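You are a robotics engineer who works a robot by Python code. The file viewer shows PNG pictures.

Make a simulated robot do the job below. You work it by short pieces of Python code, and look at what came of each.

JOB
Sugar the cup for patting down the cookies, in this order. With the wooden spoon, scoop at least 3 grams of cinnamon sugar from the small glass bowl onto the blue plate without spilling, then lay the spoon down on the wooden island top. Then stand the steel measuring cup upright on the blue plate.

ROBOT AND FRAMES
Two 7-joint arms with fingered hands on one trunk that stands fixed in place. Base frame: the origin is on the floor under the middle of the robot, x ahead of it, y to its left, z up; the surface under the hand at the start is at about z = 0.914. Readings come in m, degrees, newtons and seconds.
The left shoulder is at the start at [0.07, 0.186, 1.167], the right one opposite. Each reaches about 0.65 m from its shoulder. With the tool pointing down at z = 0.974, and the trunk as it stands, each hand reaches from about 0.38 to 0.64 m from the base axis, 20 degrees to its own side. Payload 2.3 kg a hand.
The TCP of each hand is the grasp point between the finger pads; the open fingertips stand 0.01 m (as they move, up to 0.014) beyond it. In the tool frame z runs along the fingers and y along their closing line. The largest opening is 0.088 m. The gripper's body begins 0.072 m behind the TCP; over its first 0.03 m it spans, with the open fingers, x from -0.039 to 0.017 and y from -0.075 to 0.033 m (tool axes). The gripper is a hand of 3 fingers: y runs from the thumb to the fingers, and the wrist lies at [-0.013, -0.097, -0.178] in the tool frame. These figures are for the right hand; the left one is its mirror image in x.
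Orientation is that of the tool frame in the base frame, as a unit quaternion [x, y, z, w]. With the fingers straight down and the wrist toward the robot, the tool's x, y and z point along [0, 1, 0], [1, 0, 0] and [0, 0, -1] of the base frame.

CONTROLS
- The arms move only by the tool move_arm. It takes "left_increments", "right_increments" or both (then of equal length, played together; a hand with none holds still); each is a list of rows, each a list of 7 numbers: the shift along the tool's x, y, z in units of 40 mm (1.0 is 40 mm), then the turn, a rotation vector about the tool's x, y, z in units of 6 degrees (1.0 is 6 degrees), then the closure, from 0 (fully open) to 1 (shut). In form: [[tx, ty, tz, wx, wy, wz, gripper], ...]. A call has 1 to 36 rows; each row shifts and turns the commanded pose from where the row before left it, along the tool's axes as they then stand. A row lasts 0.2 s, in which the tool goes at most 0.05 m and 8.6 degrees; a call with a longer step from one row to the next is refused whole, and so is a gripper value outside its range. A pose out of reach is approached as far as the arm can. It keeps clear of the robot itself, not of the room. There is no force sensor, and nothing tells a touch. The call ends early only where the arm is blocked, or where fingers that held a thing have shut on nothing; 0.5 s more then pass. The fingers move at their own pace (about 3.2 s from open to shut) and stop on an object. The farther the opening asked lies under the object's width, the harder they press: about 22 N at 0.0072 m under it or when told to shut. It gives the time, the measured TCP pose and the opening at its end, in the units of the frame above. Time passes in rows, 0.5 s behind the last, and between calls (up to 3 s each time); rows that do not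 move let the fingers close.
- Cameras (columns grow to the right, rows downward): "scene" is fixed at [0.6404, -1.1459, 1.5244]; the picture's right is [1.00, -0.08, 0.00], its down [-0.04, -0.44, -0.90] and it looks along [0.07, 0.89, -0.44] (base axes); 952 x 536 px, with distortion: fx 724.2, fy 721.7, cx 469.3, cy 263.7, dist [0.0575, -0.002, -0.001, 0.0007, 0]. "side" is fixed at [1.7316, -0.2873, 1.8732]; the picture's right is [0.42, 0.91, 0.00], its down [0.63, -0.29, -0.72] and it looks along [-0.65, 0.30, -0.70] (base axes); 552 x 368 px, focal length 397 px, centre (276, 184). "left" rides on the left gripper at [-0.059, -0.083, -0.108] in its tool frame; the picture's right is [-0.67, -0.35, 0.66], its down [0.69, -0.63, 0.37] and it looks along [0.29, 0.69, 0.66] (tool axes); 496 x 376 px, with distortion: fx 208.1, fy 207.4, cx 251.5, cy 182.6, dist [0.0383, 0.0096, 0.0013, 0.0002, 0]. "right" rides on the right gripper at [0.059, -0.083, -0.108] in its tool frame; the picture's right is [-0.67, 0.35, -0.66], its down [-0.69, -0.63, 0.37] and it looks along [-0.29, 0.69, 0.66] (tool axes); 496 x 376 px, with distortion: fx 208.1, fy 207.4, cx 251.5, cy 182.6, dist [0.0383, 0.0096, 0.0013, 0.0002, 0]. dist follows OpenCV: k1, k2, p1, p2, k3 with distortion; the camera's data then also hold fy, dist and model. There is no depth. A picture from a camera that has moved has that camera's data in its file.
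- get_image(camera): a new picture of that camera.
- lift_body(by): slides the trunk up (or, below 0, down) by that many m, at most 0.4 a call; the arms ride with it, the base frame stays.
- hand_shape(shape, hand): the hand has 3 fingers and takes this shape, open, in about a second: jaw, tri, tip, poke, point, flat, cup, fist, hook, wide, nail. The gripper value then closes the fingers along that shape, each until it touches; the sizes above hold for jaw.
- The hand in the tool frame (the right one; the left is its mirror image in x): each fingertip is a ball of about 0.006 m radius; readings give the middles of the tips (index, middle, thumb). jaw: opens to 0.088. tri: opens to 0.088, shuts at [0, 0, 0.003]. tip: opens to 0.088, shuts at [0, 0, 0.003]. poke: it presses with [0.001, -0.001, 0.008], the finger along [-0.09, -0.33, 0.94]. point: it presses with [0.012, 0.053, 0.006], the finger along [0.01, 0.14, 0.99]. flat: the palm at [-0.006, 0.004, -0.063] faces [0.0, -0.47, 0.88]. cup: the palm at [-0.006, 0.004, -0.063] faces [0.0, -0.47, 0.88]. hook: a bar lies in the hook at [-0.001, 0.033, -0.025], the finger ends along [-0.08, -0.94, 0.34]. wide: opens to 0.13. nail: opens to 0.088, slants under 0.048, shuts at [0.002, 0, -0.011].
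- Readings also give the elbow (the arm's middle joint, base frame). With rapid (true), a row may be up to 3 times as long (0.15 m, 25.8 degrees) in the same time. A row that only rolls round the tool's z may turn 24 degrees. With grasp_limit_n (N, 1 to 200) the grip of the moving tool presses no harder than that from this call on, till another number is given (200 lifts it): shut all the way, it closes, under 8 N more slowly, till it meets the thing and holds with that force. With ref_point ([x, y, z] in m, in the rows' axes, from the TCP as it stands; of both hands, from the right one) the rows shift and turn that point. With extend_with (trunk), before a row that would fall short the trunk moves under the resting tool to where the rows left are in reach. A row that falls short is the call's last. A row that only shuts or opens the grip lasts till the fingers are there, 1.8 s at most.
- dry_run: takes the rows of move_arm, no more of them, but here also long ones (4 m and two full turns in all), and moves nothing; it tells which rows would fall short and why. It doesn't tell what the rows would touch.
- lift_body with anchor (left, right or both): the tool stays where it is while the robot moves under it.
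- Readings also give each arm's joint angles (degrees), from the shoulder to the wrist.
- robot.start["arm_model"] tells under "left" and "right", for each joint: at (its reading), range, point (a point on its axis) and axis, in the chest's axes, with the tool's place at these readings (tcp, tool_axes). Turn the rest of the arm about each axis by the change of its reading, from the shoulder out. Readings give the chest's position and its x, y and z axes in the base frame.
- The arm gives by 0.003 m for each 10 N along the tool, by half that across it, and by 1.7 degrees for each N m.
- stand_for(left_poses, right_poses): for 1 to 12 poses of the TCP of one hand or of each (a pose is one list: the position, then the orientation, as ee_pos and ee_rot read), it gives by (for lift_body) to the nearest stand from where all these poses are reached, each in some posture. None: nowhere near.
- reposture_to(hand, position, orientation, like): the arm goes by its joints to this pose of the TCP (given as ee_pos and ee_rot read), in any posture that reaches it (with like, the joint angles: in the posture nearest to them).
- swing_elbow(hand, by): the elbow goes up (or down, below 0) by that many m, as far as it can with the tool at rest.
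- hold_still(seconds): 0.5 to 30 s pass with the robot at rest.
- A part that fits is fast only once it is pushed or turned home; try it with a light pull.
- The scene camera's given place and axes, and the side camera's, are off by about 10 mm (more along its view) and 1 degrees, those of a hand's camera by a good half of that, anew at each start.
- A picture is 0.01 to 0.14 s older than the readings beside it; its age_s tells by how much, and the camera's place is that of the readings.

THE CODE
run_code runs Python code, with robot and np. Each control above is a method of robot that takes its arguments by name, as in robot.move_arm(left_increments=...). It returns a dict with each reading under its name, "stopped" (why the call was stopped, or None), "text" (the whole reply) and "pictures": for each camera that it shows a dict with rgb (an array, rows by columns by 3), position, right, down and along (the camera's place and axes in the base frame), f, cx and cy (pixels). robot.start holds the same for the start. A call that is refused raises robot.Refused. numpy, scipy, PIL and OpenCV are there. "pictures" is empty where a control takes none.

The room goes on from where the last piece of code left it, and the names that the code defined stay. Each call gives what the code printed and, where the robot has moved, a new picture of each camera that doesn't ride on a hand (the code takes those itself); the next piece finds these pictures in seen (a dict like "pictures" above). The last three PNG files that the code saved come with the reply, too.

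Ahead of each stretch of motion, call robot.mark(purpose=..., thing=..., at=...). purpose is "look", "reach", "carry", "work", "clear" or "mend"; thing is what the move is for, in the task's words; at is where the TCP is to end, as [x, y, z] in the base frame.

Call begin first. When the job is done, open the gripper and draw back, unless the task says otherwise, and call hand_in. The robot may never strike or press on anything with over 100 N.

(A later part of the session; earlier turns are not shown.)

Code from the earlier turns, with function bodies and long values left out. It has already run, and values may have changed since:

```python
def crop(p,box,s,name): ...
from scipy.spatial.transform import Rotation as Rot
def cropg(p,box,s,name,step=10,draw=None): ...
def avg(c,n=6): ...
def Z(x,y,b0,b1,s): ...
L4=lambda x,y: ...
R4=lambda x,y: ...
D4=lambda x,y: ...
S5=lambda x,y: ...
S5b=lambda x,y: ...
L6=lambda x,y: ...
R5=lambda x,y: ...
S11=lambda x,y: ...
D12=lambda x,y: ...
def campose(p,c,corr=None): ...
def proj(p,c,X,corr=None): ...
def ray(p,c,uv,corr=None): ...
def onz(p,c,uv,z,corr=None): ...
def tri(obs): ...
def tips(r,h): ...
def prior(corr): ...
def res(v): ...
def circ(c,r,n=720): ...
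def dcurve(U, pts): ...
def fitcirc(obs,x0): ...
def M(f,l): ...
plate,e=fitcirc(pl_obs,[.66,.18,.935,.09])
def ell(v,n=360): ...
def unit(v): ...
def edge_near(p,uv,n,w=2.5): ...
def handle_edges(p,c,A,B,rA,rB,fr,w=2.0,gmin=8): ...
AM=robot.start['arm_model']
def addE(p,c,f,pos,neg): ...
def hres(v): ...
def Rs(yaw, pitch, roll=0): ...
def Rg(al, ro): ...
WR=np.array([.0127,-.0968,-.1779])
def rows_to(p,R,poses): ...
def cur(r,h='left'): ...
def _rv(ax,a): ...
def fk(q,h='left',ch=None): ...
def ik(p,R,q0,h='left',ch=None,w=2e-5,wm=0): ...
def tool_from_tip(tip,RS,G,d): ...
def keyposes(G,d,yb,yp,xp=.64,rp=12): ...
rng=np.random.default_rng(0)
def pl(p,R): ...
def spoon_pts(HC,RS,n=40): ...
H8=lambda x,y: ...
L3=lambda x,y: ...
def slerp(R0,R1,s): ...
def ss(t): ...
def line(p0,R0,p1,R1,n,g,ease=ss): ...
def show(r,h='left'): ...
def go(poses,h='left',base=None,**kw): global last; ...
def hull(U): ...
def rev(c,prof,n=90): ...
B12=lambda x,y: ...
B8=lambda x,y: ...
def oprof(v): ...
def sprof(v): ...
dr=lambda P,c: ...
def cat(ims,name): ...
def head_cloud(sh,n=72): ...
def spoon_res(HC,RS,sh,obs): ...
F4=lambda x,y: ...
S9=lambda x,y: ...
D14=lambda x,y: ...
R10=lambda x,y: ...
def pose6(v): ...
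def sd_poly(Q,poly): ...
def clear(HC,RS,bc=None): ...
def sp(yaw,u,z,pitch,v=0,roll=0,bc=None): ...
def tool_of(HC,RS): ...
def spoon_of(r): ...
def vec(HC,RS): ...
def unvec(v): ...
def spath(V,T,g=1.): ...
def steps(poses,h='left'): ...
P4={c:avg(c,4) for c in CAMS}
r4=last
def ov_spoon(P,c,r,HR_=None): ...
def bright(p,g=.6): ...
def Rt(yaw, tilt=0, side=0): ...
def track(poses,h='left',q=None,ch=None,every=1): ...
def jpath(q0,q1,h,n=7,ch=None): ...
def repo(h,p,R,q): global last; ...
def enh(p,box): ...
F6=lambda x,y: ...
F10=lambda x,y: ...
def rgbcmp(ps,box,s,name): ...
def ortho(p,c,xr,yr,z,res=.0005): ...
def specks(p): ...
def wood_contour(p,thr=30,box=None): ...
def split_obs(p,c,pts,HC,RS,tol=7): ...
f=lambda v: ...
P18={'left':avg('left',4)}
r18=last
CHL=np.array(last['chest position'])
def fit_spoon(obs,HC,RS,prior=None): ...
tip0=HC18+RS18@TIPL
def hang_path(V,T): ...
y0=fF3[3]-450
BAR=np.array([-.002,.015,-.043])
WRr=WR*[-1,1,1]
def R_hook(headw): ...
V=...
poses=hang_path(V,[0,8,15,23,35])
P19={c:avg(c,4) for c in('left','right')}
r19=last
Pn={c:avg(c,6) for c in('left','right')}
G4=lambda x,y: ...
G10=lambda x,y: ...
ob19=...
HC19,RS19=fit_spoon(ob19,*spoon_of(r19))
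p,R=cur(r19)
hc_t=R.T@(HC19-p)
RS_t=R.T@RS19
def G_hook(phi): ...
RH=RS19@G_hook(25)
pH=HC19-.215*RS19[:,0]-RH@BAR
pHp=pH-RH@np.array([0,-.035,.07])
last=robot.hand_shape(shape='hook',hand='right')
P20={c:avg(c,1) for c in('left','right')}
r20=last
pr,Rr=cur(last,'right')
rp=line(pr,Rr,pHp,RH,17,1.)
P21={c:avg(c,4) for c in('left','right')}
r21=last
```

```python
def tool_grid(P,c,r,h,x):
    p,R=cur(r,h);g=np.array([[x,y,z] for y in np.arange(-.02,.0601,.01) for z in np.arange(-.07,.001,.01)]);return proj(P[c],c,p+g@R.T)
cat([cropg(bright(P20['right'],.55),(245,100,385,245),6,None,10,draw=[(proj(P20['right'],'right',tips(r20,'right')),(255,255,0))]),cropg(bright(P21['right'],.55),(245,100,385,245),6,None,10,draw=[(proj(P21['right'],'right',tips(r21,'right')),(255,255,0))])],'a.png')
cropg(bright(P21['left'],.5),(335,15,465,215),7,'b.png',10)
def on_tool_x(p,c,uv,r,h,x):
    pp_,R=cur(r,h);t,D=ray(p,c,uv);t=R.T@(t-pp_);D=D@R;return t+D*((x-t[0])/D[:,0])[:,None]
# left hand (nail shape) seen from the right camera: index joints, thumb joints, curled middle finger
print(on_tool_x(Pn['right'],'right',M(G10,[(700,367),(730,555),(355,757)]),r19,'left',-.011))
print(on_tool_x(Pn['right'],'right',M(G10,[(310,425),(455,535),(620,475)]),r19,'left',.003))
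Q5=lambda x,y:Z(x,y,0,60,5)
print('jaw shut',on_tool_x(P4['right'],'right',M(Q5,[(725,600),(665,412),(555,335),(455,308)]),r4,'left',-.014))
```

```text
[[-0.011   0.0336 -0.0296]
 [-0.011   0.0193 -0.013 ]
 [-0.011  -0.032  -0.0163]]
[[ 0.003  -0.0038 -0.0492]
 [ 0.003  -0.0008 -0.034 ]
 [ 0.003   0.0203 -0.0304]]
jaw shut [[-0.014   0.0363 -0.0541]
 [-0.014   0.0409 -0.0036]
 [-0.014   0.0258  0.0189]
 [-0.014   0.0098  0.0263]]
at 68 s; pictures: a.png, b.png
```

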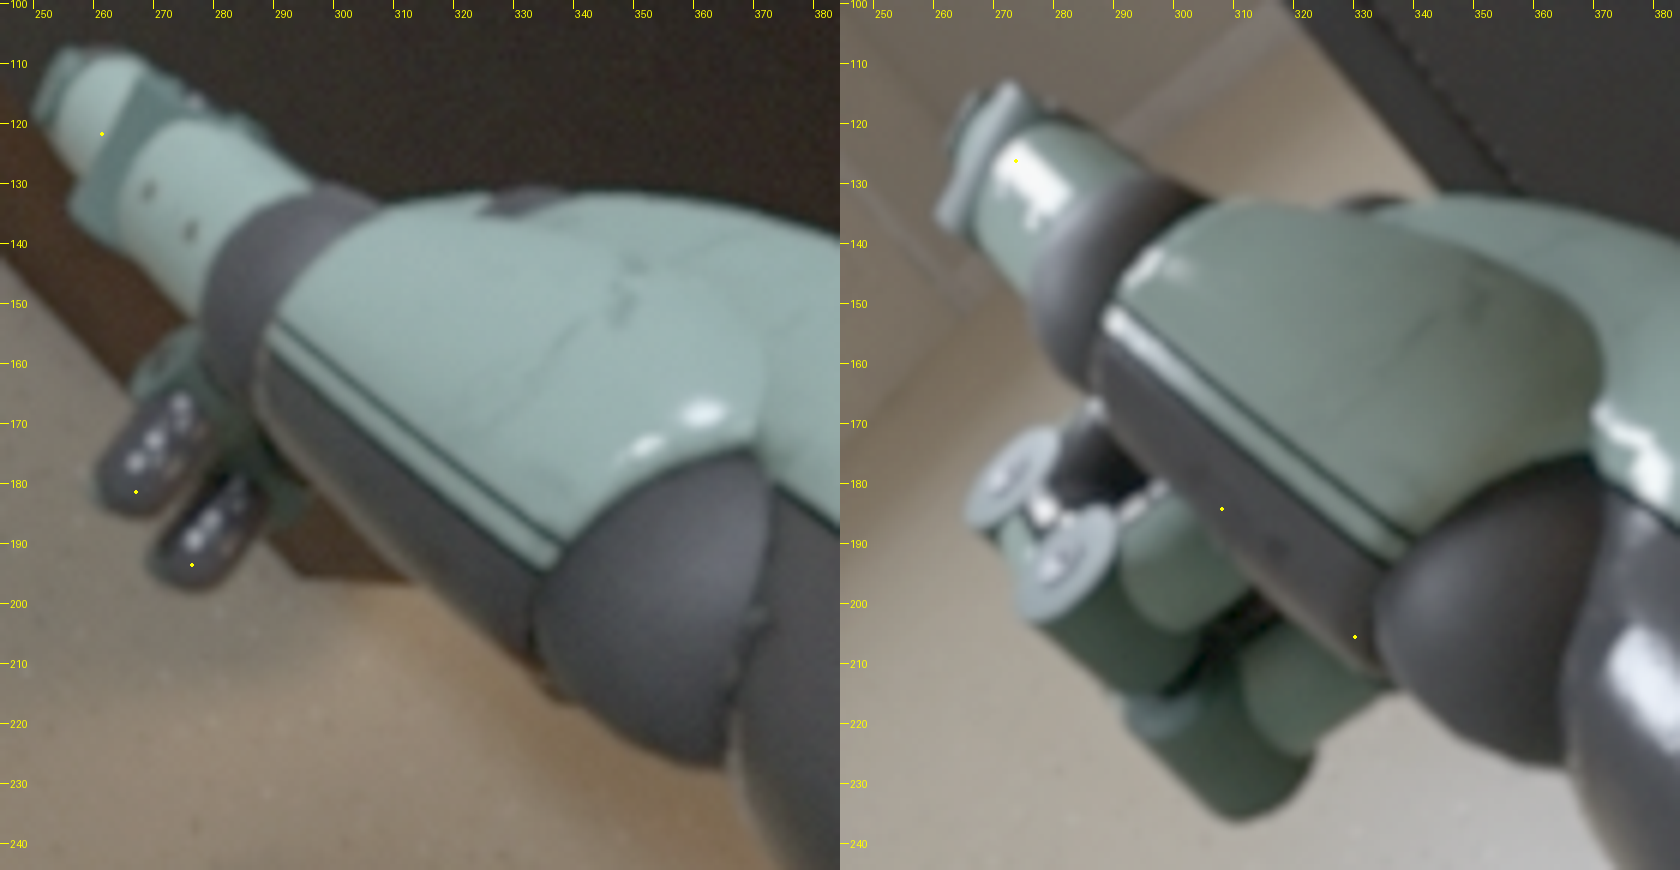

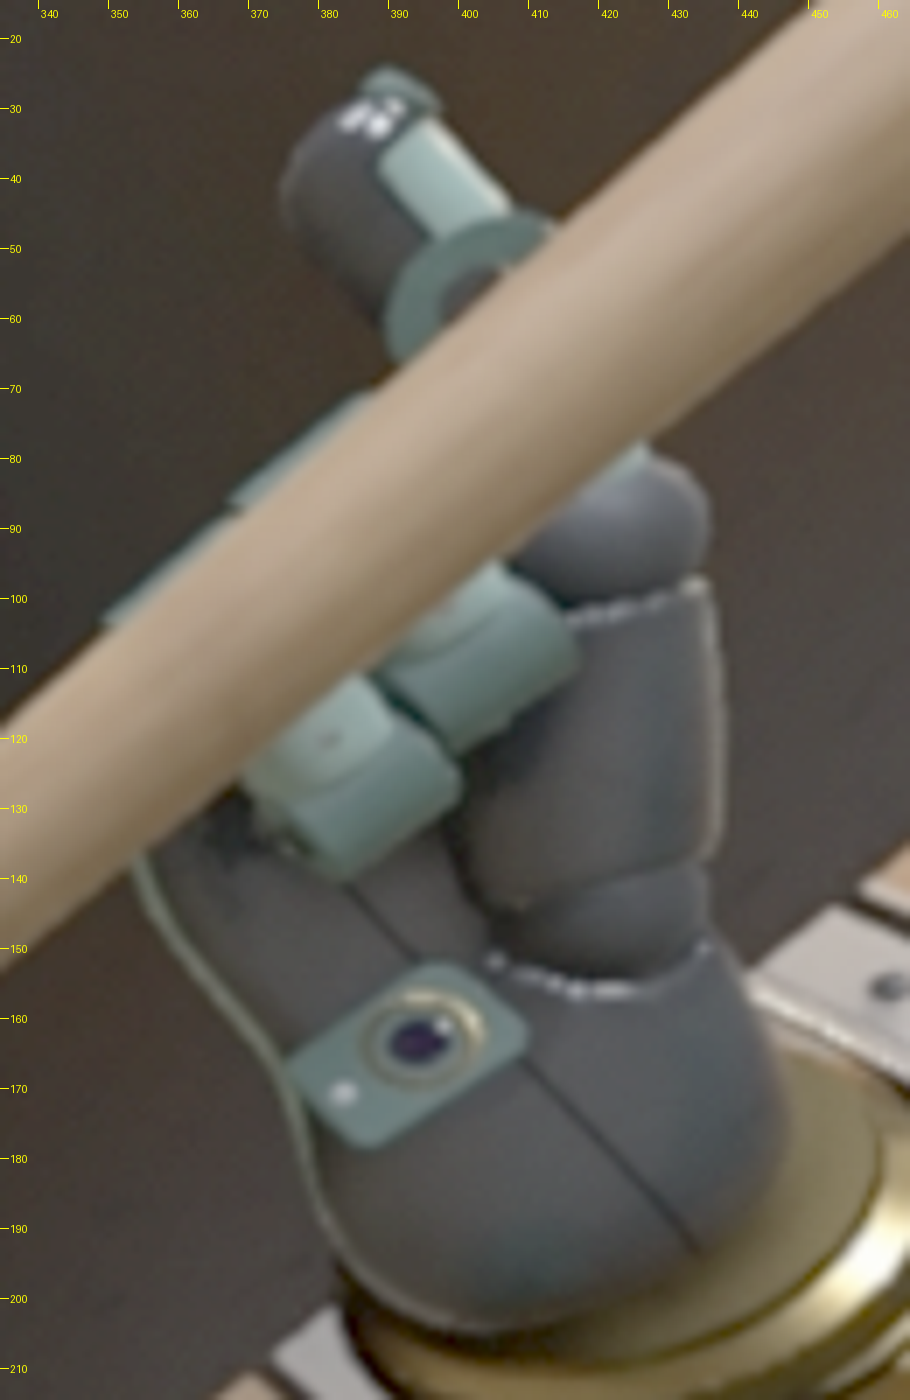

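```python
K6=lambda x,y:Z(x-840,y,245,100,6);K6a=lambda x,y:Z(x,y,245,100,6);K7=lambda x,y:Z(x,y,335,15,7)
for x in(.013,.015): print('PIP,DIP shut',on_tool_x(P21['right'],'right',M(K6,[(1012,475),(1066,560)]),r21,'right',x))
print('DIP open',on_tool_x(P20['right'],'right',M(K6a,[(160,368)]),r20,'right',.015))
print('jaw shut middle',on_tool_x(P4['right'],'right',M(Q5,[(725,600),(665,412),(555,335),(455,308)]),r4,'left',.016))
print('jaw shut index',on_tool_x(P4['right'],'right',M(Q5,[(725,600),(665,412),(555,335),(455,308)]),r4,'left',.011))
pr,Rr=cur(r21,'right')
for nm,a,b in[('thumb mcp',(1100,320),(615,525)),('thumb base',(1500,610),(610,900))]:
    X,e=tri([(P21['right'],'right',K6(*a)),(P21['left'],'left',K7(*b))]);print(nm,Rr.T@(X-pr),e)
cropg(bright(P21['right'],.6),(140,190,420,376),6,'a.png',10)
```

```text
PIP,DIP shut [[ 0.013   0.0128 -0.0309]
 [ 0.013  -0.0072 -0.0449]]
PIP,DIP shut [[ 0.015   0.0085 -0.0343]
 [ 0.015  -0.0106 -0.0476]]
DIP open [[ 0.015   0.0404 -0.02  ]]
jaw shut middle [[ 0.016   0.0258 -0.0674]
 [ 0.016   0.0297 -0.0235]
 [ 0.016   0.0166 -0.0039]
 [ 0.016   0.0027  0.0025]]
jaw shut index [[ 0.011   0.0275 -0.0652]
 [ 0.011   0.0316 -0.0201]
 [ 0.011   0.0181 -0.0001]
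 [ 0.011   0.0039  0.0065]]
thumb mcp [ 0.027   0.0033 -0.0557] [-1.7344 -1.0787 -1.0309  2.1626]
thumb base [ 0.0075 -0.0228 -0.0789] [-0.1665 -0.2224 -0.0852  0.6532]
at 68 s; pictures: a.png
```

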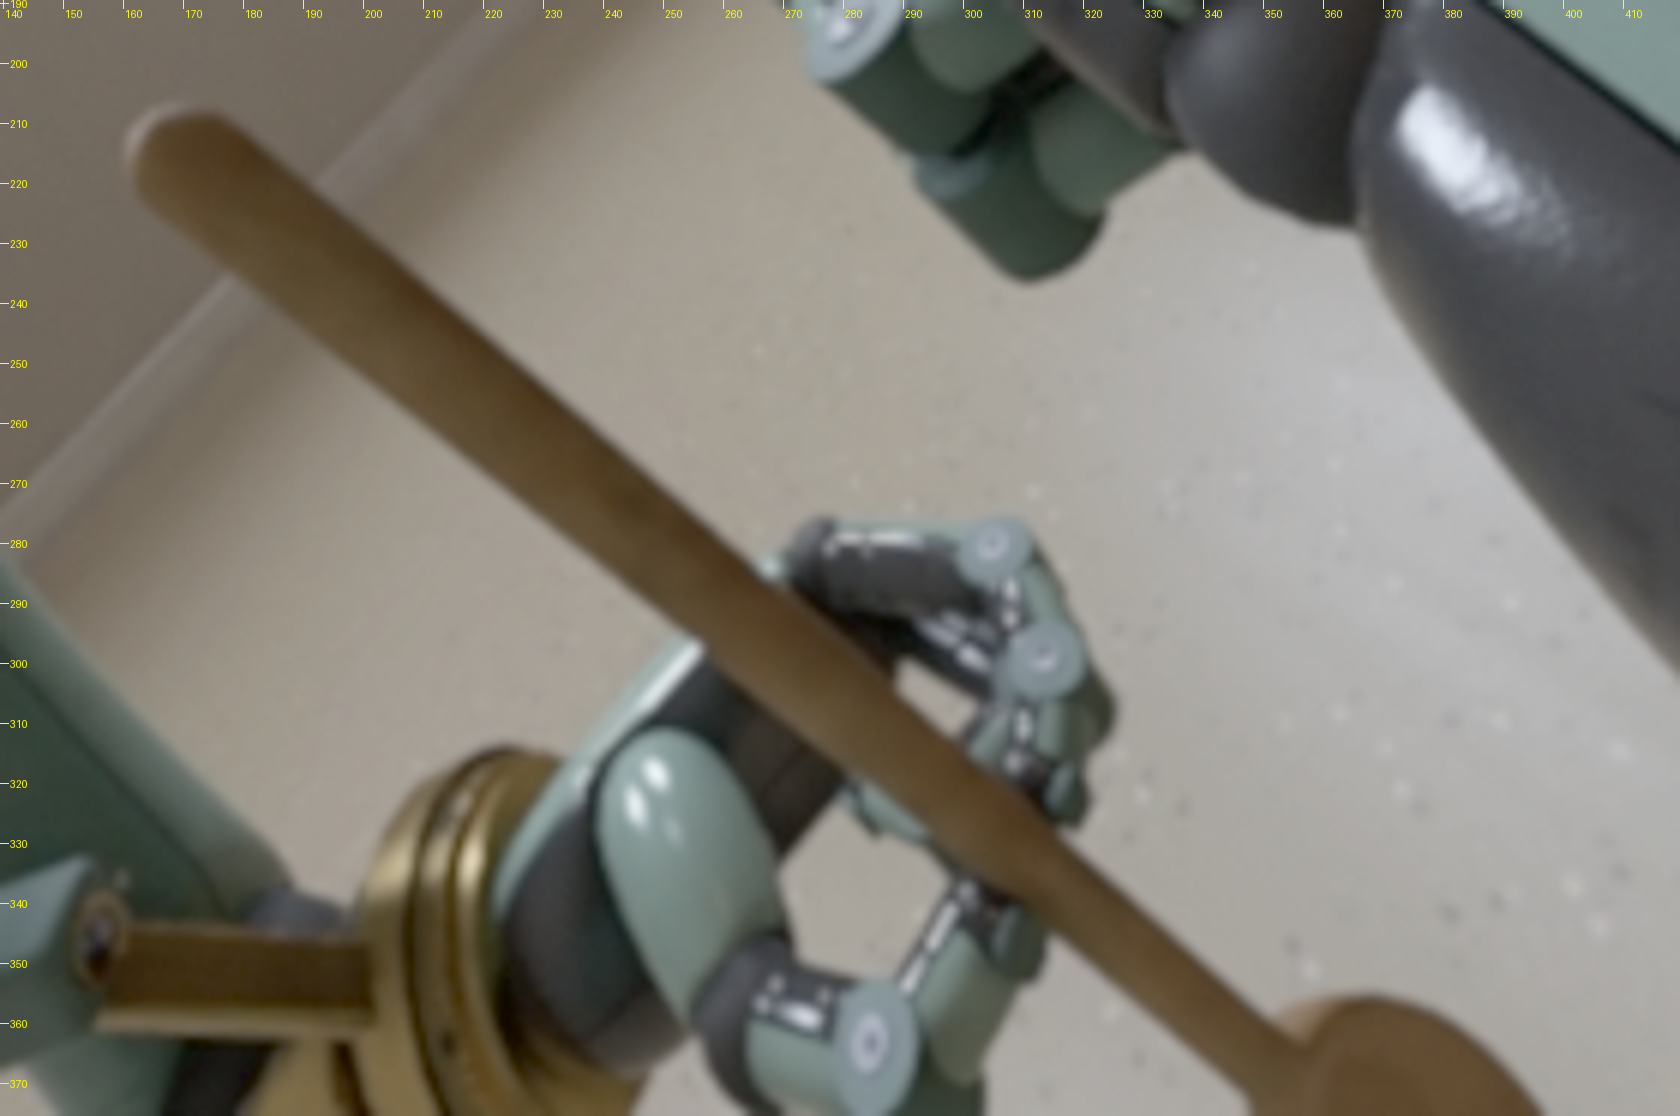

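```python
J6=lambda x,y:Z(x,y,140,190,6)
ob21=[('handle',P21['right'],'right',M(J6,[(260,145),(400,260),(550,388),(700,517),(870,665),(1100,868),(1250,1000),(180,232),(300,328),(450,447),(600,562),(700,640),(1080,955),(1220,1072)])),
('end',P21['right'],'right',M(J6,[(150,135)])),
('head',P21['right'],'right',M(J6,[(1320,1002),(1370,993),(1440,1012),(1500,1058),(1535,1100)])),
('handle',P21['left'],'left',M(G4,[(600,784),(700,695),(850,560),(1000,425),(1150,290),(1300,155),(1465,12),(650,855),(800,733),(950,610),(1350,280),(1570,103)])),
('head',P21['left'],'left',M(G4,[(190,1110),(145,1170),(108,1240),(93,1305),(107,1350),(145,1369),(205,1340),(268,1268),(305,1205)]))]
HC21,RS21=fit_spoon(ob21,*spoon_of(r21));p,R=cur(r21);print(HC21,RS21,'pin',R.T@(HC21-.102*RS21[:,0]-p));hc_t=R.T@(HC21-p);RS_t=R.T@RS21
SHr=np.array([.0702,-.1855,1.167])
def grip(bar,edir,dd,phi):
    # spoon frame and head middle in the right tool frame
    ex=unit(edir);w=WRr-bar;w=unit(w-ex*(w@ex));ez=Rot.from_rotvec(-np.radians(phi)*ex).apply(w)
    return np.array(bar)+dd*ex,np.c_[ex,np.cross(ez,ex),ez]
def tool_g(HC,RS,g): R=RS@g[1].T;return HC-R@g[0],R
PC=plate[:3].copy()
def keys_r(g,yb,sgn=1):
    K=[(n,*tool_g(*sp(yb,u,z,pt),g)) for n,u,z,pt in[('above',-5,55,50),('in',-10,12,60),('mid',28,11,37),('lvl',42,70,0)]]
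    for n,rl,pt,back in[('pl0',0,0,.04),('pl35',35,8,.02),('pl70',70,18,.015)]:
        HC=np.array([PC[0]-back*.85,PC[1]-back*.52,.955]);best=None
        for yw in range(-40,90,2):
            p,R=tool_g(HC,Rs(yw,pt,rl*sgn),g);dd=np.linalg.norm(p+R@WRr-SHr)
            if best is None or dd<best[0]: best=(dd,p,R,yw)
        K.append((n+' %d'%best[3],best[1],best[2]))
    K.append(('lay',*tool_g(np.array([.665,-.06,.925]),Rs(15,5),g)))
    return K
for nm,g,q0 in[('B end',grip(np.array([0,.011,-.052]),[-1,0,0],.242,20),[100,10,40,80,-60,70,60]),('A thumb',grip(np.array([0,.013,-.044]),[.948,-.092,.306],.19,20),[100,10,40,80,-60,70,-120])]:
    print(nm,g[1].T@(WRr-g[0]))
    for flip in(0,1):
      q=np.array(q0,float)
      if flip: q[4:]=[q[4]+60,-q[5],q[6]-np.sign(q[6])*180]
      for n,p,R in keys_r(g,15):
        q,e=ik(p,R,q,'right',wm=1.5e-3);w=p+R@WRr;print('   ',n,np.round(q),round(e,4),'wrist',w,round(np.linalg.norm(w-SHr),3),'elbow',fk(q,'right')[2][3])
      print()
```

```text
rms 0.8826928041082075
[0.3495 0.1407 0.0749] [[ 0.0787  0.9962 -0.0364]
 [ 0.0846 -0.0431 -0.9955]
 [-0.9933  0.0752 -0.0876]] pin [ 0.0014 -0.0024 -0.0128]
B end [-0.2293 -0.0567  0.1558]
    above [ 139.   -7.   27.   69. -163.  114.  113.] 0.0005 wrist [ 0.4171 -0.0495  1.2765] 0.388 elbow [ 0.2337 -0.1466  1.3237]
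    in [ 130.   -6.   29.   64. -163.  114.  119.] 0.0329 wrist [ 0.4645 -0.0367  1.239 ] 0.428 elbow [ 0.2572 -0.1512  1.296 ]
    mid [ 142.  -10.   21.   91. -163.   84.   98.] 0.0 wrist [ 0.3838 -0.0584  1.2114] 0.341 elbow [ 0.225  -0.1358  1.3294]
    lvl [ 144.   -5.   27.  135. -144.    8.   64.] 0.0 wrist [ 0.256  -0.0926  1.137 ] 0.21 elbow [ 0.2208 -0.1535  1.3375]
    pl0 18 [ 110.  -22.   17.   56. -163.   49.   87.] 0.0236 wrist [0.4357 0.033  1.1108] 0.43 elbow [ 0.2746 -0.0937  1.2178]
    pl35 -2 [  91.  -22.   38.   32. -163.   45.  103.] 0.0014 wrist [0.4348 0.04   1.0811] 0.437 elbow [ 0.277  -0.0866  1.1516]
    pl70 -6 [  78.  -18.   55.   31. -134.   43.   73.] 0.0001 wrist [0.4233 0.0287 1.0259] 0.436 elbow [ 0.2749 -0.0986  1.1092]
    lay [ 108.   -7.   -9.   58. -151.   62.   62.] 0.0 wrist [ 0.4721 -0.1704  1.1001] 0.408 elbow [ 0.2936 -0.1615  1.2149]

    above [ 132.    2.   45.   69.    5. -112.  -53.] 0.0 wrist [ 0.4171 -0.0495  1.2765] 0.388 elbow [ 0.2516 -0.179   1.3079]
    in [ 120.    4.   53.   62.   -0. -114.  -44.] 0.0278 wrist [ 0.4645 -0.0367  1.239 ] 0.428 elbow [ 0.2765 -0.1827  1.2682]
    mid [124.  13.  54.  91. -17. -84. -50.] 0.0 wrist [ 0.3838 -0.0584  1.2114] 0.341 elbow [ 0.2661 -0.2207  1.2818]
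    lvl [140.   2.  31. 135. -34.  -8. -48.] 0.0001 wrist [ 0.256  -0.0926  1.137 ] 0.21 elbow [ 0.2335 -0.1818  1.3286]
    pl0 18 [ 96. -17.  49.  40. -35. -62. -68.] 0.0001 wrist [0.4357 0.033  1.1108] 0.43 elbow [ 0.2845 -0.1029  1.1734]
    pl35 -2 [ 83. -18.  69.  30. -26. -47. -64.] 0.0001 wrist [0.4348 0.04   1.0811] 0.437 elbow [ 0.2784 -0.095   1.1314]
    pl70 -6 [ 67. -15.  93.  31.  -7. -39. -90.] 0.0001 wrist [0.4233 0.0287 1.0259] 0.436 elbow [ 0.2693 -0.1054  1.0848]
    lay [ 98.  19.  48.  58. -41. -66. -84.] 0.0 wrist [ 0.4721 -0.1704  1.1001] 0.408 elbow [ 0.2916 -0.2442  1.1845]

A thumb [-0.2329 -0.0575  0.1581]
    above [ 142.  -14.   16.   69. -151.  105.  -57.] 0.0 wrist [ 0.4168 -0.0504  1.2808] 0.389 elbow [ 0.223  -0.1237  1.3271]
    in [ 122.  -10.   29.   47. -163.  114.  -41.] 0.0057 wrist [ 0.465  -0.0375  1.2433] 0.428 elbow [ 0.2703 -0.1353  1.2681]
    mid [ 142.   -8.   23.   91. -160.   72.  -65.] 0.0 wrist [ 0.3826 -0.0596  1.2155] 0.34 elbow [ 0.2255 -0.1435  1.331 ]
    lvl [ 138.    6.   33.  137. -147.   -6. -101.] 0.0001 wrist [ 0.2527 -0.0944  1.1394] 0.206 elbow [ 0.2367 -0.1966  1.325 ]
    pl0 18 [ 108.  -22.   21.   53. -163.   39.  -77.] 0.0144 wrist [0.4325 0.0311 1.1131] 0.426 elbow [ 0.2757 -0.0922  1.2103]
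    pl35 -2 [  93.  -22.   35.   36. -149.   33.  -71.] 0.0001 wrist [0.4314 0.038  1.083 ] 0.433 elbow [ 0.2779 -0.0875  1.1595]
    pl70 -6 [  77.  -14.   63.   37. -123.   32. -107.] 0.0 wrist [0.4196 0.0266 1.027 ] 0.432 elbow [ 0.2794 -0.1107  1.1083]
    lay [ 110.   -4.   -3.   60. -145.   54. -106.] 0.0 wrist [ 0.4691 -0.1721  1.1028] 0.404 elbow [ 0.293  -0.1722  1.2215]

    above [ 136.   -1.   37.   69.   10. -100.  138.] 0.0 wrist [ 0.4168 -0.0504  1.2808] 0.389 elbow [ 0.243  -0.1669  1.3173]
    in [ 116.   -4.   49.   45.    0. -114.  149.] 0.0037 wrist [ 0.465  -0.0375  1.2433] 0.428 elbow [ 0.2809 -0.1521  1.2522]
    mid [130.   9.  45.  91.  -8. -70. 138.] 0.0 wrist [ 0.3826 -0.0596  1.2155] 0.34 elbow [ 0.2547 -0.205   1.3026]
    lvl [140.   3.  31. 137.  -6.   5. 119.] 0.0 wrist [ 0.2527 -0.0944  1.1394] 0.206 elbow [ 0.2315 -0.1845  1.3307]
    pl0 18 [100. -19.  39.  44. -18. -46. 122.] 0.0001 wrist [0.4325 0.0311 1.1131] 0.426 elbow [ 0.2821 -0.0993  1.1877]
    pl35 -2 [ 87. -17.  59.  36.  -7. -31. 125.] 0.0 wrist [0.4314 0.038  1.083 ] 0.433 elbow [ 0.2825 -0.1007  1.1443]
    pl70 -6 [ 67. -12.  93.  37.   9. -26.  92.] 0.0 wrist [0.4196 0.0266 1.027 ] 0.432 elbow [ 0.2725 -0.1162  1.083 ]
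    lay [103.  17.  39.  60. -23. -51. 103.] 0.0 wrist [ 0.4691 -0.1721  1.1028] 0.404 elbow [ 0.2916 -0.2379  1.1991]
at 68 s; pictures: none, as the robot has not moved
```

```python
EDIR=np.array([.948,-.092,.306]);BARA=np.array([0,.013,-.044])
for phi,yb,sgn in[(-45,70,1),(-45,90,1),(-30,70,1),(-60,80,1),(-20,60,-1)]:
    g=grip(BARA,EDIR,.195,phi);print(phi,yb,g[1].T@(WRr-g[0]))
    for q0 in([120,10,40,80,-30,-70,60],):
      q=np.array(q0,float)
      for n,p,R in keys_r(g,yb,sgn):
        q,e=ik(p,R,q,'right',wm=1.5e-3);w=p+R@WRr;print('   ',n,np.round(q),round(e,4),'wrist',w,round(np.linalg.norm(w-SHr),3),'elbow',fk(q,'right')[2][3])
```

```text
-45 70 [-0.2379  0.119   0.119 ]
    above [150.   2.  44. 104. -75. -83.  84.] 0.0 wrist [ 0.3189 -0.0291  1.2594] 0.308 elbow [ 0.1999 -0.1759  1.3564]
    in [139.  -7.  47.  93. -77. -93.  81.] 0.0 wrist [0.3348 0.0148 1.2281] 0.337 elbow [ 0.2285 -0.1401  1.3273]
    mid [135.  11.  46. 116. -94. -77. 110.] 0.0 wrist [ 0.3087 -0.057   1.1872] 0.272 elbow [ 0.2421 -0.2111  1.3173]
    lvl [ 108.   48.   48.  135. -148.  -69.  137.] 0.0001 wrist [ 0.2704 -0.1622  1.1002] 0.212 elbow [ 0.233  -0.3432  1.2049]
    pl0 58 [  88.   -5.   64.   58. -124.  -65.  124.] 0.0 wrist [0.4093 0.0191 1.074 ] 0.407 elbow [ 0.2954 -0.1431  1.1506]
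    pl35 40 [ 88. -22.  89.  18. -98. -81. 105.] 0.0186 wrist [0.4716 0.054  1.1522] 0.468 elbow [ 0.2733 -0.0785  1.1582]
    pl70 10 [ 90. -22.  90.  19. -64. -73. 142.] 0.0381 wrist [0.4934 0.0697 1.1735] 0.494 elbow [ 0.2735 -0.0785  1.1665]
    lay [ 94.  -6.  49.  60. -98. -83. 153.] 0.0 wrist [ 0.4153 -0.0037  1.0642] 0.403 elbow [ 0.2965 -0.1456  1.1684]
-45 90 [-0.2379  0.119   0.119 ]
    above [147.  11.  40. 103. -91. -68.  69.] 0.0 wrist [ 0.345  -0.0756  1.2594] 0.31 elbow [ 0.21   -0.2142  1.3471]
    in [139.   2.  45.  99. -95. -78.  71.] 0.0 wrist [ 0.345  -0.029   1.2281] 0.322 elbow [ 0.2329 -0.1786  1.3291]
    mid [ 131.   22.   43.  111. -110.  -64.   88.] 0.0 wrist [ 0.345  -0.1054  1.1872] 0.287 elbow [ 0.2449 -0.256   1.2986]
    lvl [ 106.   53.   51.  112. -136.  -37.   97.] 0.0 wrist [ 0.345  -0.2173  1.1002] 0.285 elbow [ 0.2185 -0.3588  1.1957]
    pl0 58 [  89.   -6.   63.   58. -123.  -64.  125.] 0.0 wrist [0.4093 0.0191 1.074 ] 0.407 elbow [ 0.2953 -0.1419  1.1529]
    pl35 40 [ 88. -22.  89.  18. -98. -81. 105.] 0.0186 wrist [0.4716 0.054  1.1522] 0.468 elbow [ 0.2733 -0.0785  1.1582]
    pl70 10 [ 90. -22.  90.  19. -64. -73. 142.] 0.0381 wrist [0.4934 0.0697 1.1735] 0.494 elbow [ 0.2735 -0.0785  1.1665]
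    lay [ 94.  -6.  49.  60. -98. -83. 153.] 0.0 wrist [ 0.4153 -0.0037  1.0642] 0.403 elbow [ 0.2965 -0.1456  1.1684]
-30 70 [-0.2379  0.0841  0.1457]
    above [146.  -3.  40.  88. -60. -89.  75.] 0.0 wrist [ 0.3586 -0.0218  1.2766] 0.349 elbow [ 0.2113 -0.158   1.3463]
    in [ 135.  -12.   42.   75.  -64. -100.   73.] 0.0 wrist [0.3755 0.0246 1.2415] 0.378 elbow [ 0.2378 -0.1216  1.3106]
    mid [135.   8.  44. 103. -75. -77.  97.] 0.0 wrist [ 0.347  -0.0538  1.2086] 0.309 elbow [ 0.2427 -0.2033  1.3177]
    lvl [ 117.   48.   46.  127. -122.  -55.  123.] 0.0 wrist [ 0.3032 -0.1742  1.127 ] 0.237 elbow [ 0.2251 -0.344   1.228 ]
    pl0 50 [  92.   -9.   64.   52. -102.  -66.  122.] 0.0001 wrist [0.4189 0.0296 1.1007] 0.415 elbow [ 0.293  -0.1297  1.1635]
    pl35 28 [ 88. -22.  89.  18. -84. -80. 119.] 0.0199 wrist [0.4727 0.0556 1.1541] 0.469 elbow [ 0.2734 -0.0785  1.1589]
    pl70 2 [ 87. -22.  90.  19. -55. -61. 147.] 0.0228 wrist [0.4749 0.0562 1.1511] 0.472 elbow [ 0.2732 -0.0785  1.1559]
    lay [100.   1.  49.  66. -87. -72. 150.] 0.0 wrist [ 0.4266 -0.0368  1.0909] 0.394 elbow [ 0.2983 -0.173   1.1913]
-60 80 [-0.2379  0.1457  0.0841]
    above [ 148.   15.   45.  119. -105.  -75.   87.] 0.0 wrist [ 0.299  -0.0752  1.237 ] 0.263 elbow [ 0.2044 -0.2295  1.3483]
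    in [ 140.    5.   47.  112. -104.  -83.   84.] 0.0 wrist [ 0.3065 -0.0326  1.2107] 0.285 elbow [ 0.2283 -0.1872  1.3337]
    mid [ 131.   21.   43.  126. -127.  -76.  110.] 0.0 wrist [ 0.2948 -0.0988  1.1594] 0.241 elbow [ 0.2472 -0.2537  1.2967]
    lvl [  42.   59.  120.  127. -163.  -66.   89.] 0.0141 wrist [ 0.279  -0.1884  1.0654] 0.232 elbow [ 0.1701 -0.3705  1.0739]
    pl0 62 [  72.   -1.   83.   60. -162.  -73.  119.] 0.0 wrist [0.3959 0.0161 1.0391] 0.404 elbow [ 0.2867 -0.1571  1.0955]
    pl35 50 [  86.  -22.   90.   18. -114.  -78.   95.] 0.0111 wrist [0.461  0.0497 1.1391] 0.457 elbow [ 0.2729 -0.0785  1.1512]
    pl70 22 [ 92. -22.  90.  18. -75. -84. 129.] 0.0482 wrist [0.5061 0.0781 1.1861] 0.51 elbow [ 0.2734 -0.0785  1.174 ]
    lay [  86.  -12.   48.   51. -109.  -94.  151.] 0.0 wrist [0.4055 0.0213 1.0295] 0.417 elbow [ 0.2882 -0.1196  1.1367]
-20 60 [-0.2379  0.0575  0.1581]
    above [ 143.   -8.   37.   75.  -45. -101.   79.] 0.0 wrist [ 0.3804 -0.0079  1.2846] 0.376 elbow [ 0.2202 -0.1381  1.3345]
    in [ 129.  -19.   37.   56.  -50. -114.   75.] 0.0 wrist [0.4057 0.0359 1.2477] 0.41 elbow [ 0.2469 -0.0998  1.2863]
    mid [135.   4.  43.  95. -56. -82. 100.] 0.0 wrist [ 0.3623 -0.0392  1.2185] 0.331 elbow [ 0.2433 -0.1842  1.3181]
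    lvl [ 121.   43.   46.  130. -109.  -56.  133.] 0.0 wrist [ 0.2946 -0.1565  1.1394] 0.228 elbow [ 0.2313 -0.3297  1.2449]
    pl0 44 [ 93. -11.  65.  48. -90. -66. 122.] 0.0001 wrist [0.4251 0.0339 1.1131] 0.421 elbow [ 0.2909 -0.1217  1.1671]
    pl35 64 [  91.  -15.   52.   40. -116.  -58.  109.] 0.0 wrist [0.432  0.0289 1.0837] 0.429 elbow [ 0.2862 -0.108   1.1553]
    pl70 68 [  87.  -19.   34.   41. -148.  -61.  125.] 0.0 wrist [0.4167 0.024  1.0285] 0.428 elbow [ 0.2804 -0.098   1.1365]
    lay [ 96.  10.  62.  68. -91. -74. 147.] 0.0 wrist [ 0.4345 -0.0622  1.1032] 0.39 elbow [ 0.2987 -0.2071  1.1784]
at 68 s; pictures: none, as the robot has not moved
```

```python
gA=grip(BARA,EDIR,.195,-25)
pl_,Rl_=cur(last);pinw=HC21-.102*RS21[:,0]
def left_to(gam,pin_new):
    Rz=Rot.from_euler('Z',gam,degrees=True).as_matrix();R2=Rz@Rl_;return pin_new+Rz@(pl_-pinw),R2
for gam,pn in[(-25,[.335,.115,.176]),(-15,[.335,.115,.176]),(0,pinw)]:
    pl2,Rl2=left_to(gam,np.array(pn));HCx,RSx=pl2+Rl2@hc_t,Rl2@RS_t
    pH,RH=tool_g(HCx,RSx,gA);print(gam,'left',np.round(ik(pl2,Rl2,np.array(last['left_joint angles']),ch=CHL,wm=5e-4)[0]),'right tcp',pH,'wrist',pH+RH@WRr,'cam',pH+RH@[.059,-.083,-.108]);sol=[]
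    for k in range(14):
        rg=np.array(AM['right']['range']);q,e=ik(pH,RH,rng.uniform(rg[:,0],rg[:,1]),'right',ch=CHL,w=1e-6,wm=2e-3)
        if e<2e-3 and not any(np.abs(q-s_).max()<15 for s_ in sol): sol.append(q);print('   ',np.round(q),fk(q,'right',ch=CHL)[2][3])
```

```text
-25 left [  73.   24.    6.   62. -103.   89.   98.] right tcp [0.3642 0.1328 0.2588] wrist [ 0.3142 -0.0588  0.303 ] cam [ 0.3394 -0.0081  0.2192]
    [ 83.  15.  55.  98. -91.  27. -92.] [ 0.29   -0.2295  0.4271]
    [ 74.  20.  68.  98.  78. -17.  92.] [ 0.2787 -0.2459  0.3973]
    [ 46.  22. 103.  98. 107.  14.  41.] [ 0.2303 -0.2534  0.3189]
-15 left [ 74.  28.   9.  74. -98.  84.  89.] right tcp [0.3607 0.1376 0.2588] wrist [ 0.3447 -0.0598  0.303 ] cam [ 0.3607 -0.0055  0.2192]
    [  91.    7.   43.   89. -108.   40.  -67.] [ 0.2968 -0.2002  0.455 ]
    [  43.   17.  113.   89.  -63.  -34. -154.] [ 0.2263 -0.2361  0.3083]
    [ 45.  18. 111.  89. 121.  33.  24.] [ 0.2305 -0.2387  0.3135]
    [ 87.  11.  50.  89.  64. -35. 117.] [ 0.2945 -0.2133  0.441 ]
0 left [ 74.  35.  13.  85. -89.  82.  79.] right tcp [0.3605 0.1605 0.259 ] wrist [ 0.3961 -0.0343  0.3031] cam [0.3975 0.0223 0.2194]
    [ 51.   5. 113.  64. 130.  57.  11.] [ 0.2518 -0.1878  0.33  ]
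    [ 86.  -2.  45.  64.  44. -55. 143.] [ 0.2941 -0.164   0.437 ]
    [  50.    5.  114.   64.  -51.  -57. -169.] [ 0.2507 -0.1871  0.3286]
    [  90.   -6.   37.   64. -126.   59.  -41.] [ 0.2937 -0.152   0.4472]
at 68 s; pictures: none, as the robot has not moved
```

```python
pH,RH=tool_g(HC21,RS21,gA);NP=np.array([0,-.47,.88]);SPD=np.array([0,.88,.47])
HANDP=np.array([[.007,.03,-.012],[-.009,.034,-.007],[.007,.048,-.036],[-.009,.054,-.032],[-.009,.046,-.014],[.0415,.041,-.035],[.027,.003,-.056],[-.017,.026,-.062],[.012,.026,-.062],[0,.011,-.03],[0,-.008,-.043],[.065,-.09,-.115],[0,-.03,-.09]])
def seg_d(X,a,b):
    t=np.clip((X-a)@(b-a)/((b-a)@(b-a)),0,1);return np.linalg.norm(X-a-t[:,None]*(b-a),axis=1)
def chk(p,R):
    X=p+HANDP@R.T;w=p+R@WRr
    return 'spoon %.3f cab %.3f r %.3f zmin %.3f wrist r %.3f'%(seg_d(X,HC21,HC21-.2575*RS21[:,0]).min()-.014,.49-max(X[:,0].max()+.015,w[0]+.04),np.hypot(X[:,0],X[:,1]).min(),X[:,2].min(),np.hypot(*w[:2]))
qn=np.array(last['right_joint angles'])
for off,seed in[([-.035,-.085,0],[86,10,45,80,55,-50,135]),([-.03,-.11,0],[86,10,45,80,55,-50,135])]:
    pA=pH+off;qA,e=ik(pA,RH,np.array(seed,float),'right',ch=CHL,w=1e-4,wm=1e-3);print(off,np.round(qA),e)
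    for s_ in np.linspace(0,1,11):
        p,R,pts=fk(qn+(qA-qn)*s_,'right',CHL);print('  ',round(s_,1),p,chk(p,R),'elbow y %.3f'%pts[3][1])
```

```text
[-0.035, -0.085, 0] [ 94.  16.  38.  90.  45. -53. 129.] 7.569942518417088e-05
   0.0 [0.3549 0.0968 0.2903] spoon 0.048 cab 0.059 r 0.293 zmin 0.272 wrist r 0.321 elbow y -0.271
   0.1 [0.3709 0.0974 0.2566] spoon 0.058 cab 0.048 r 0.325 zmin 0.230 wrist r 0.325 elbow y -0.267
   0.2 [0.3765 0.0933 0.2237] spoon 0.058 cab 0.037 r 0.356 zmin 0.185 wrist r 0.330 elbow y -0.264
   0.3 [0.3726 0.0861 0.1955] spoon 0.054 cab 0.042 r 0.362 zmin 0.146 wrist r 0.334 elbow y -0.261
   0.4 [0.3615 0.0778 0.1752] spoon 0.053 cab 0.061 r 0.354 zmin 0.121 wrist r 0.340 elbow y -0.257
   0.5 [0.346  0.0702 0.1647] spoon 0.060 cab 0.065 r 0.325 zmin 0.113 wrist r 0.345 elbow y -0.254
   0.6 [0.3299 0.0653 0.1651] spoon 0.071 cab 0.064 r 0.298 zmin 0.115 wrist r 0.352 elbow y -0.251
   0.7 [0.3168 0.064  0.1761] spoon 0.079 cab 0.070 r 0.272 zmin 0.124 wrist r 0.358 elbow y -0.248
   0.8 [0.3101 0.0663 0.1966] spoon 0.078 cab 0.082 r 0.257 zmin 0.147 wrist r 0.365 elbow y -0.245
   0.9 [0.3126 0.0709 0.2249] spoon 0.066 cab 0.095 r 0.257 zmin 0.183 wrist r 0.373 elbow y -0.242
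   1.0 [0.3255 0.0756 0.2589] spoon 0.045 cab 0.089 r 0.274 zmin 0.215 wrist r 0.380 elbow y -0.239
[-0.03, -0.11, 0] [ 95.  20.  36.  90.  42. -57. 130.] 8.020898394173305e-05
   0.0 [0.3549 0.0968 0.2903] spoon 0.048 cab 0.059 r 0.293 zmin 0.272 wrist r 0.321 elbow y -0.271
   0.1 [0.3711 0.0952 0.2538] spoon 0.059 cab 0.048 r 0.326 zmin 0.228 wrist r 0.326 elbow y -0.269
   0.2 [0.3768 0.0881 0.2188] spoon 0.062 cab 0.037 r 0.357 zmin 0.181 wrist r 0.332 elbow y -0.267
   0.3 [0.3729 0.0775 0.1891] spoon 0.062 cab 0.042 r 0.363 zmin 0.141 wrist r 0.338 elbow y -0.265
   0.4 [0.3618 0.0656 0.168 ] spoon 0.067 cab 0.061 r 0.354 zmin 0.115 wrist r 0.344 elbow y -0.263
   0.5 [0.3463 0.0549 0.1575] spoon 0.077 cab 0.063 r 0.326 zmin 0.107 wrist r 0.352 elbow y -0.261
   0.6 [0.3304 0.0473 0.1585] spoon 0.089 cab 0.061 r 0.298 zmin 0.110 wrist r 0.359 elbow y -0.259
   0.7 [0.3179 0.0439 0.1706] spoon 0.096 cab 0.068 r 0.271 zmin 0.119 wrist r 0.367 elbow y -0.258
   0.8 [0.3123 0.0446 0.1926] spoon 0.094 cab 0.079 r 0.256 zmin 0.144 wrist r 0.376 elbow y -0.256
   0.9 [0.3161 0.0477 0.2227] spoon 0.081 cab 0.091 r 0.257 zmin 0.181 wrist r 0.384 elbow y -0.254
   1.0 [0.3305 0.0506 0.2589] spoon 0.062 cab 0.084 r 0.274 zmin 0.215 wrist r 0.394 elbow y -0.253
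at 68 s; pictures: none, as the robot has not moved
```

```python
qV=qn+(qA-qn)*.76;pV,RV,_=fk(qV,'right',CHL);print(np.round(qV),pV)
robot.mark(purpose='mend',thing='wooden spoon',at=[float(x) for x in pH])
repo('right',pV,RV,qV);show(last)
assert last['right_joint angles'][5]<-10 and last['left_finger_gap']>.004
pB=pH-RH@(.05*NP+.004*SPD*-1)
pr,Rr=cur(last,'right')
rp=[(pr+(pB-pr)*np.array([ss(t),ss((t-.3)/.7),ss(t/.75)]),slerp(Rr,RH,ss(t/.75)),0.) for t in np.arange(1,17)/16]
print(steps(rp,'right'));[print(chk(p,R)) for p,R,g in rp[1::3]]
go(rp,'right');show(last)
P22={c:avg(c,4) for c in('left','right')};r22=last
def tgt_line(r):
    p,R=cur(r,'right');return p+(BARA+np.linspace(-.06,.06,13)[:,None]*EDIR)@R.T
cropg(bright(P22['right'],.65),(0,0,496,376),3,'a.png',20,draw=ov_spoon(P22,'right',r22)+[(proj(P22['right'],'right',tgt_line(last)),(255,255,0))])
cropg(bright(P22['left'],.65),(100,0,496,376),4,'b.png',20,draw=ov_spoon(P22,'left',r22)+[(proj(P22['left'],'left',tgt_line(last)),(255,255,0))])
```

```text
[ 87.  21.  44.  91.   9. -34. 115.] [0.3135 0.0439 0.1828]
stopped None t 70.7 [0.3135, 0.0435, 0.1837] [0.659, -0.404, -0.221, -0.595] gap 0.0001 [[0.0068, 0.0006, -0.0546], [-0.0085, -0.0018, -0.0576], [0.0328, 0.0437, -0.0373]] [88.0, 22.1, 43.2, 92.7, 9.0, -33.3, 114.4] [0.0022, 0.0007, 0.4684]
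elbow [0.284, -0.2578, 0.4446]
stopped None t 70.7 [0.3439, 0.1192, 0.1763] [0.523, 0.524, -0.477, 0.474] gap 0.0051 [[-0.0025, 0.0055, -0.0102], [0.0071, -0.0025, -0.0479], [-0.0019, -0.0138, -0.0126]] [74.2, 34.7, 12.3, 85.7, -88.3, 82.8, 77.7] [0.0022, 0.0007, 0.4684]
(array([ 1.7,  4.6,  7. ,  8.8, 10. , 10.9, 12.1, 13.1, 13.5, 13.3, 12.5, 11.3, 10. ,  8.1,  5.4,  2. ]), array([0.8, 2.3, 3.5, 4.4, 5. , 5.3, 5.3, 5. , 4.4, 3.5, 2.3, 0.8, 0. , 0. , 0. , 0. ]))
spoon 0.095 cab 0.075 r 0.259 zmin 0.140 wrist r 0.375
spoon 0.088 cab 0.084 r 0.257 zmin 0.169 wrist r 0.382
spoon 0.066 cab 0.092 r 0.260 zmin 0.208 wrist r 0.380
spoon 0.038 cab 0.094 r 0.273 zmin 0.224 wrist r 0.370
spoon 0.026 cab 0.093 r 0.284 zmin 0.225 wrist r 0.364
stopped None t 74.0 [0.3219, 0.131, 0.2687] [-0.435, 0.64, 0.38, 0.507] gap 0.0397 [[0.007, 0.0278, -0.0139], [-0.0095, 0.0315, -0.0089], [0.0416, 0.0409, -0.0347]] [86.9, 13.8, 53.6, 88.8, 35.3, -41.0, 138.0] [0.0022, 0.001, 0.4683]
err mm [ 0.293   0.3625 -0.1239] deg [-0.1348 -0.3748 -0.1064]
stopped None t 74.0 [0.3439, 0.1192, 0.1763] [0.524, 0.524, -0.476, 0.474] gap 0.0051 [[-0.0025, 0.0055, -0.0102], [0.0071, -0.0025, -0.0479], [-0.0019, -0.0138, -0.0126]] [74.3, 34.7, 12.2, 85.8, -88.3, 82.8, 77.6] [0.0022, 0.001, 0.4683]
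at 74 s; pictures: scene, side, a.png, b.png
```

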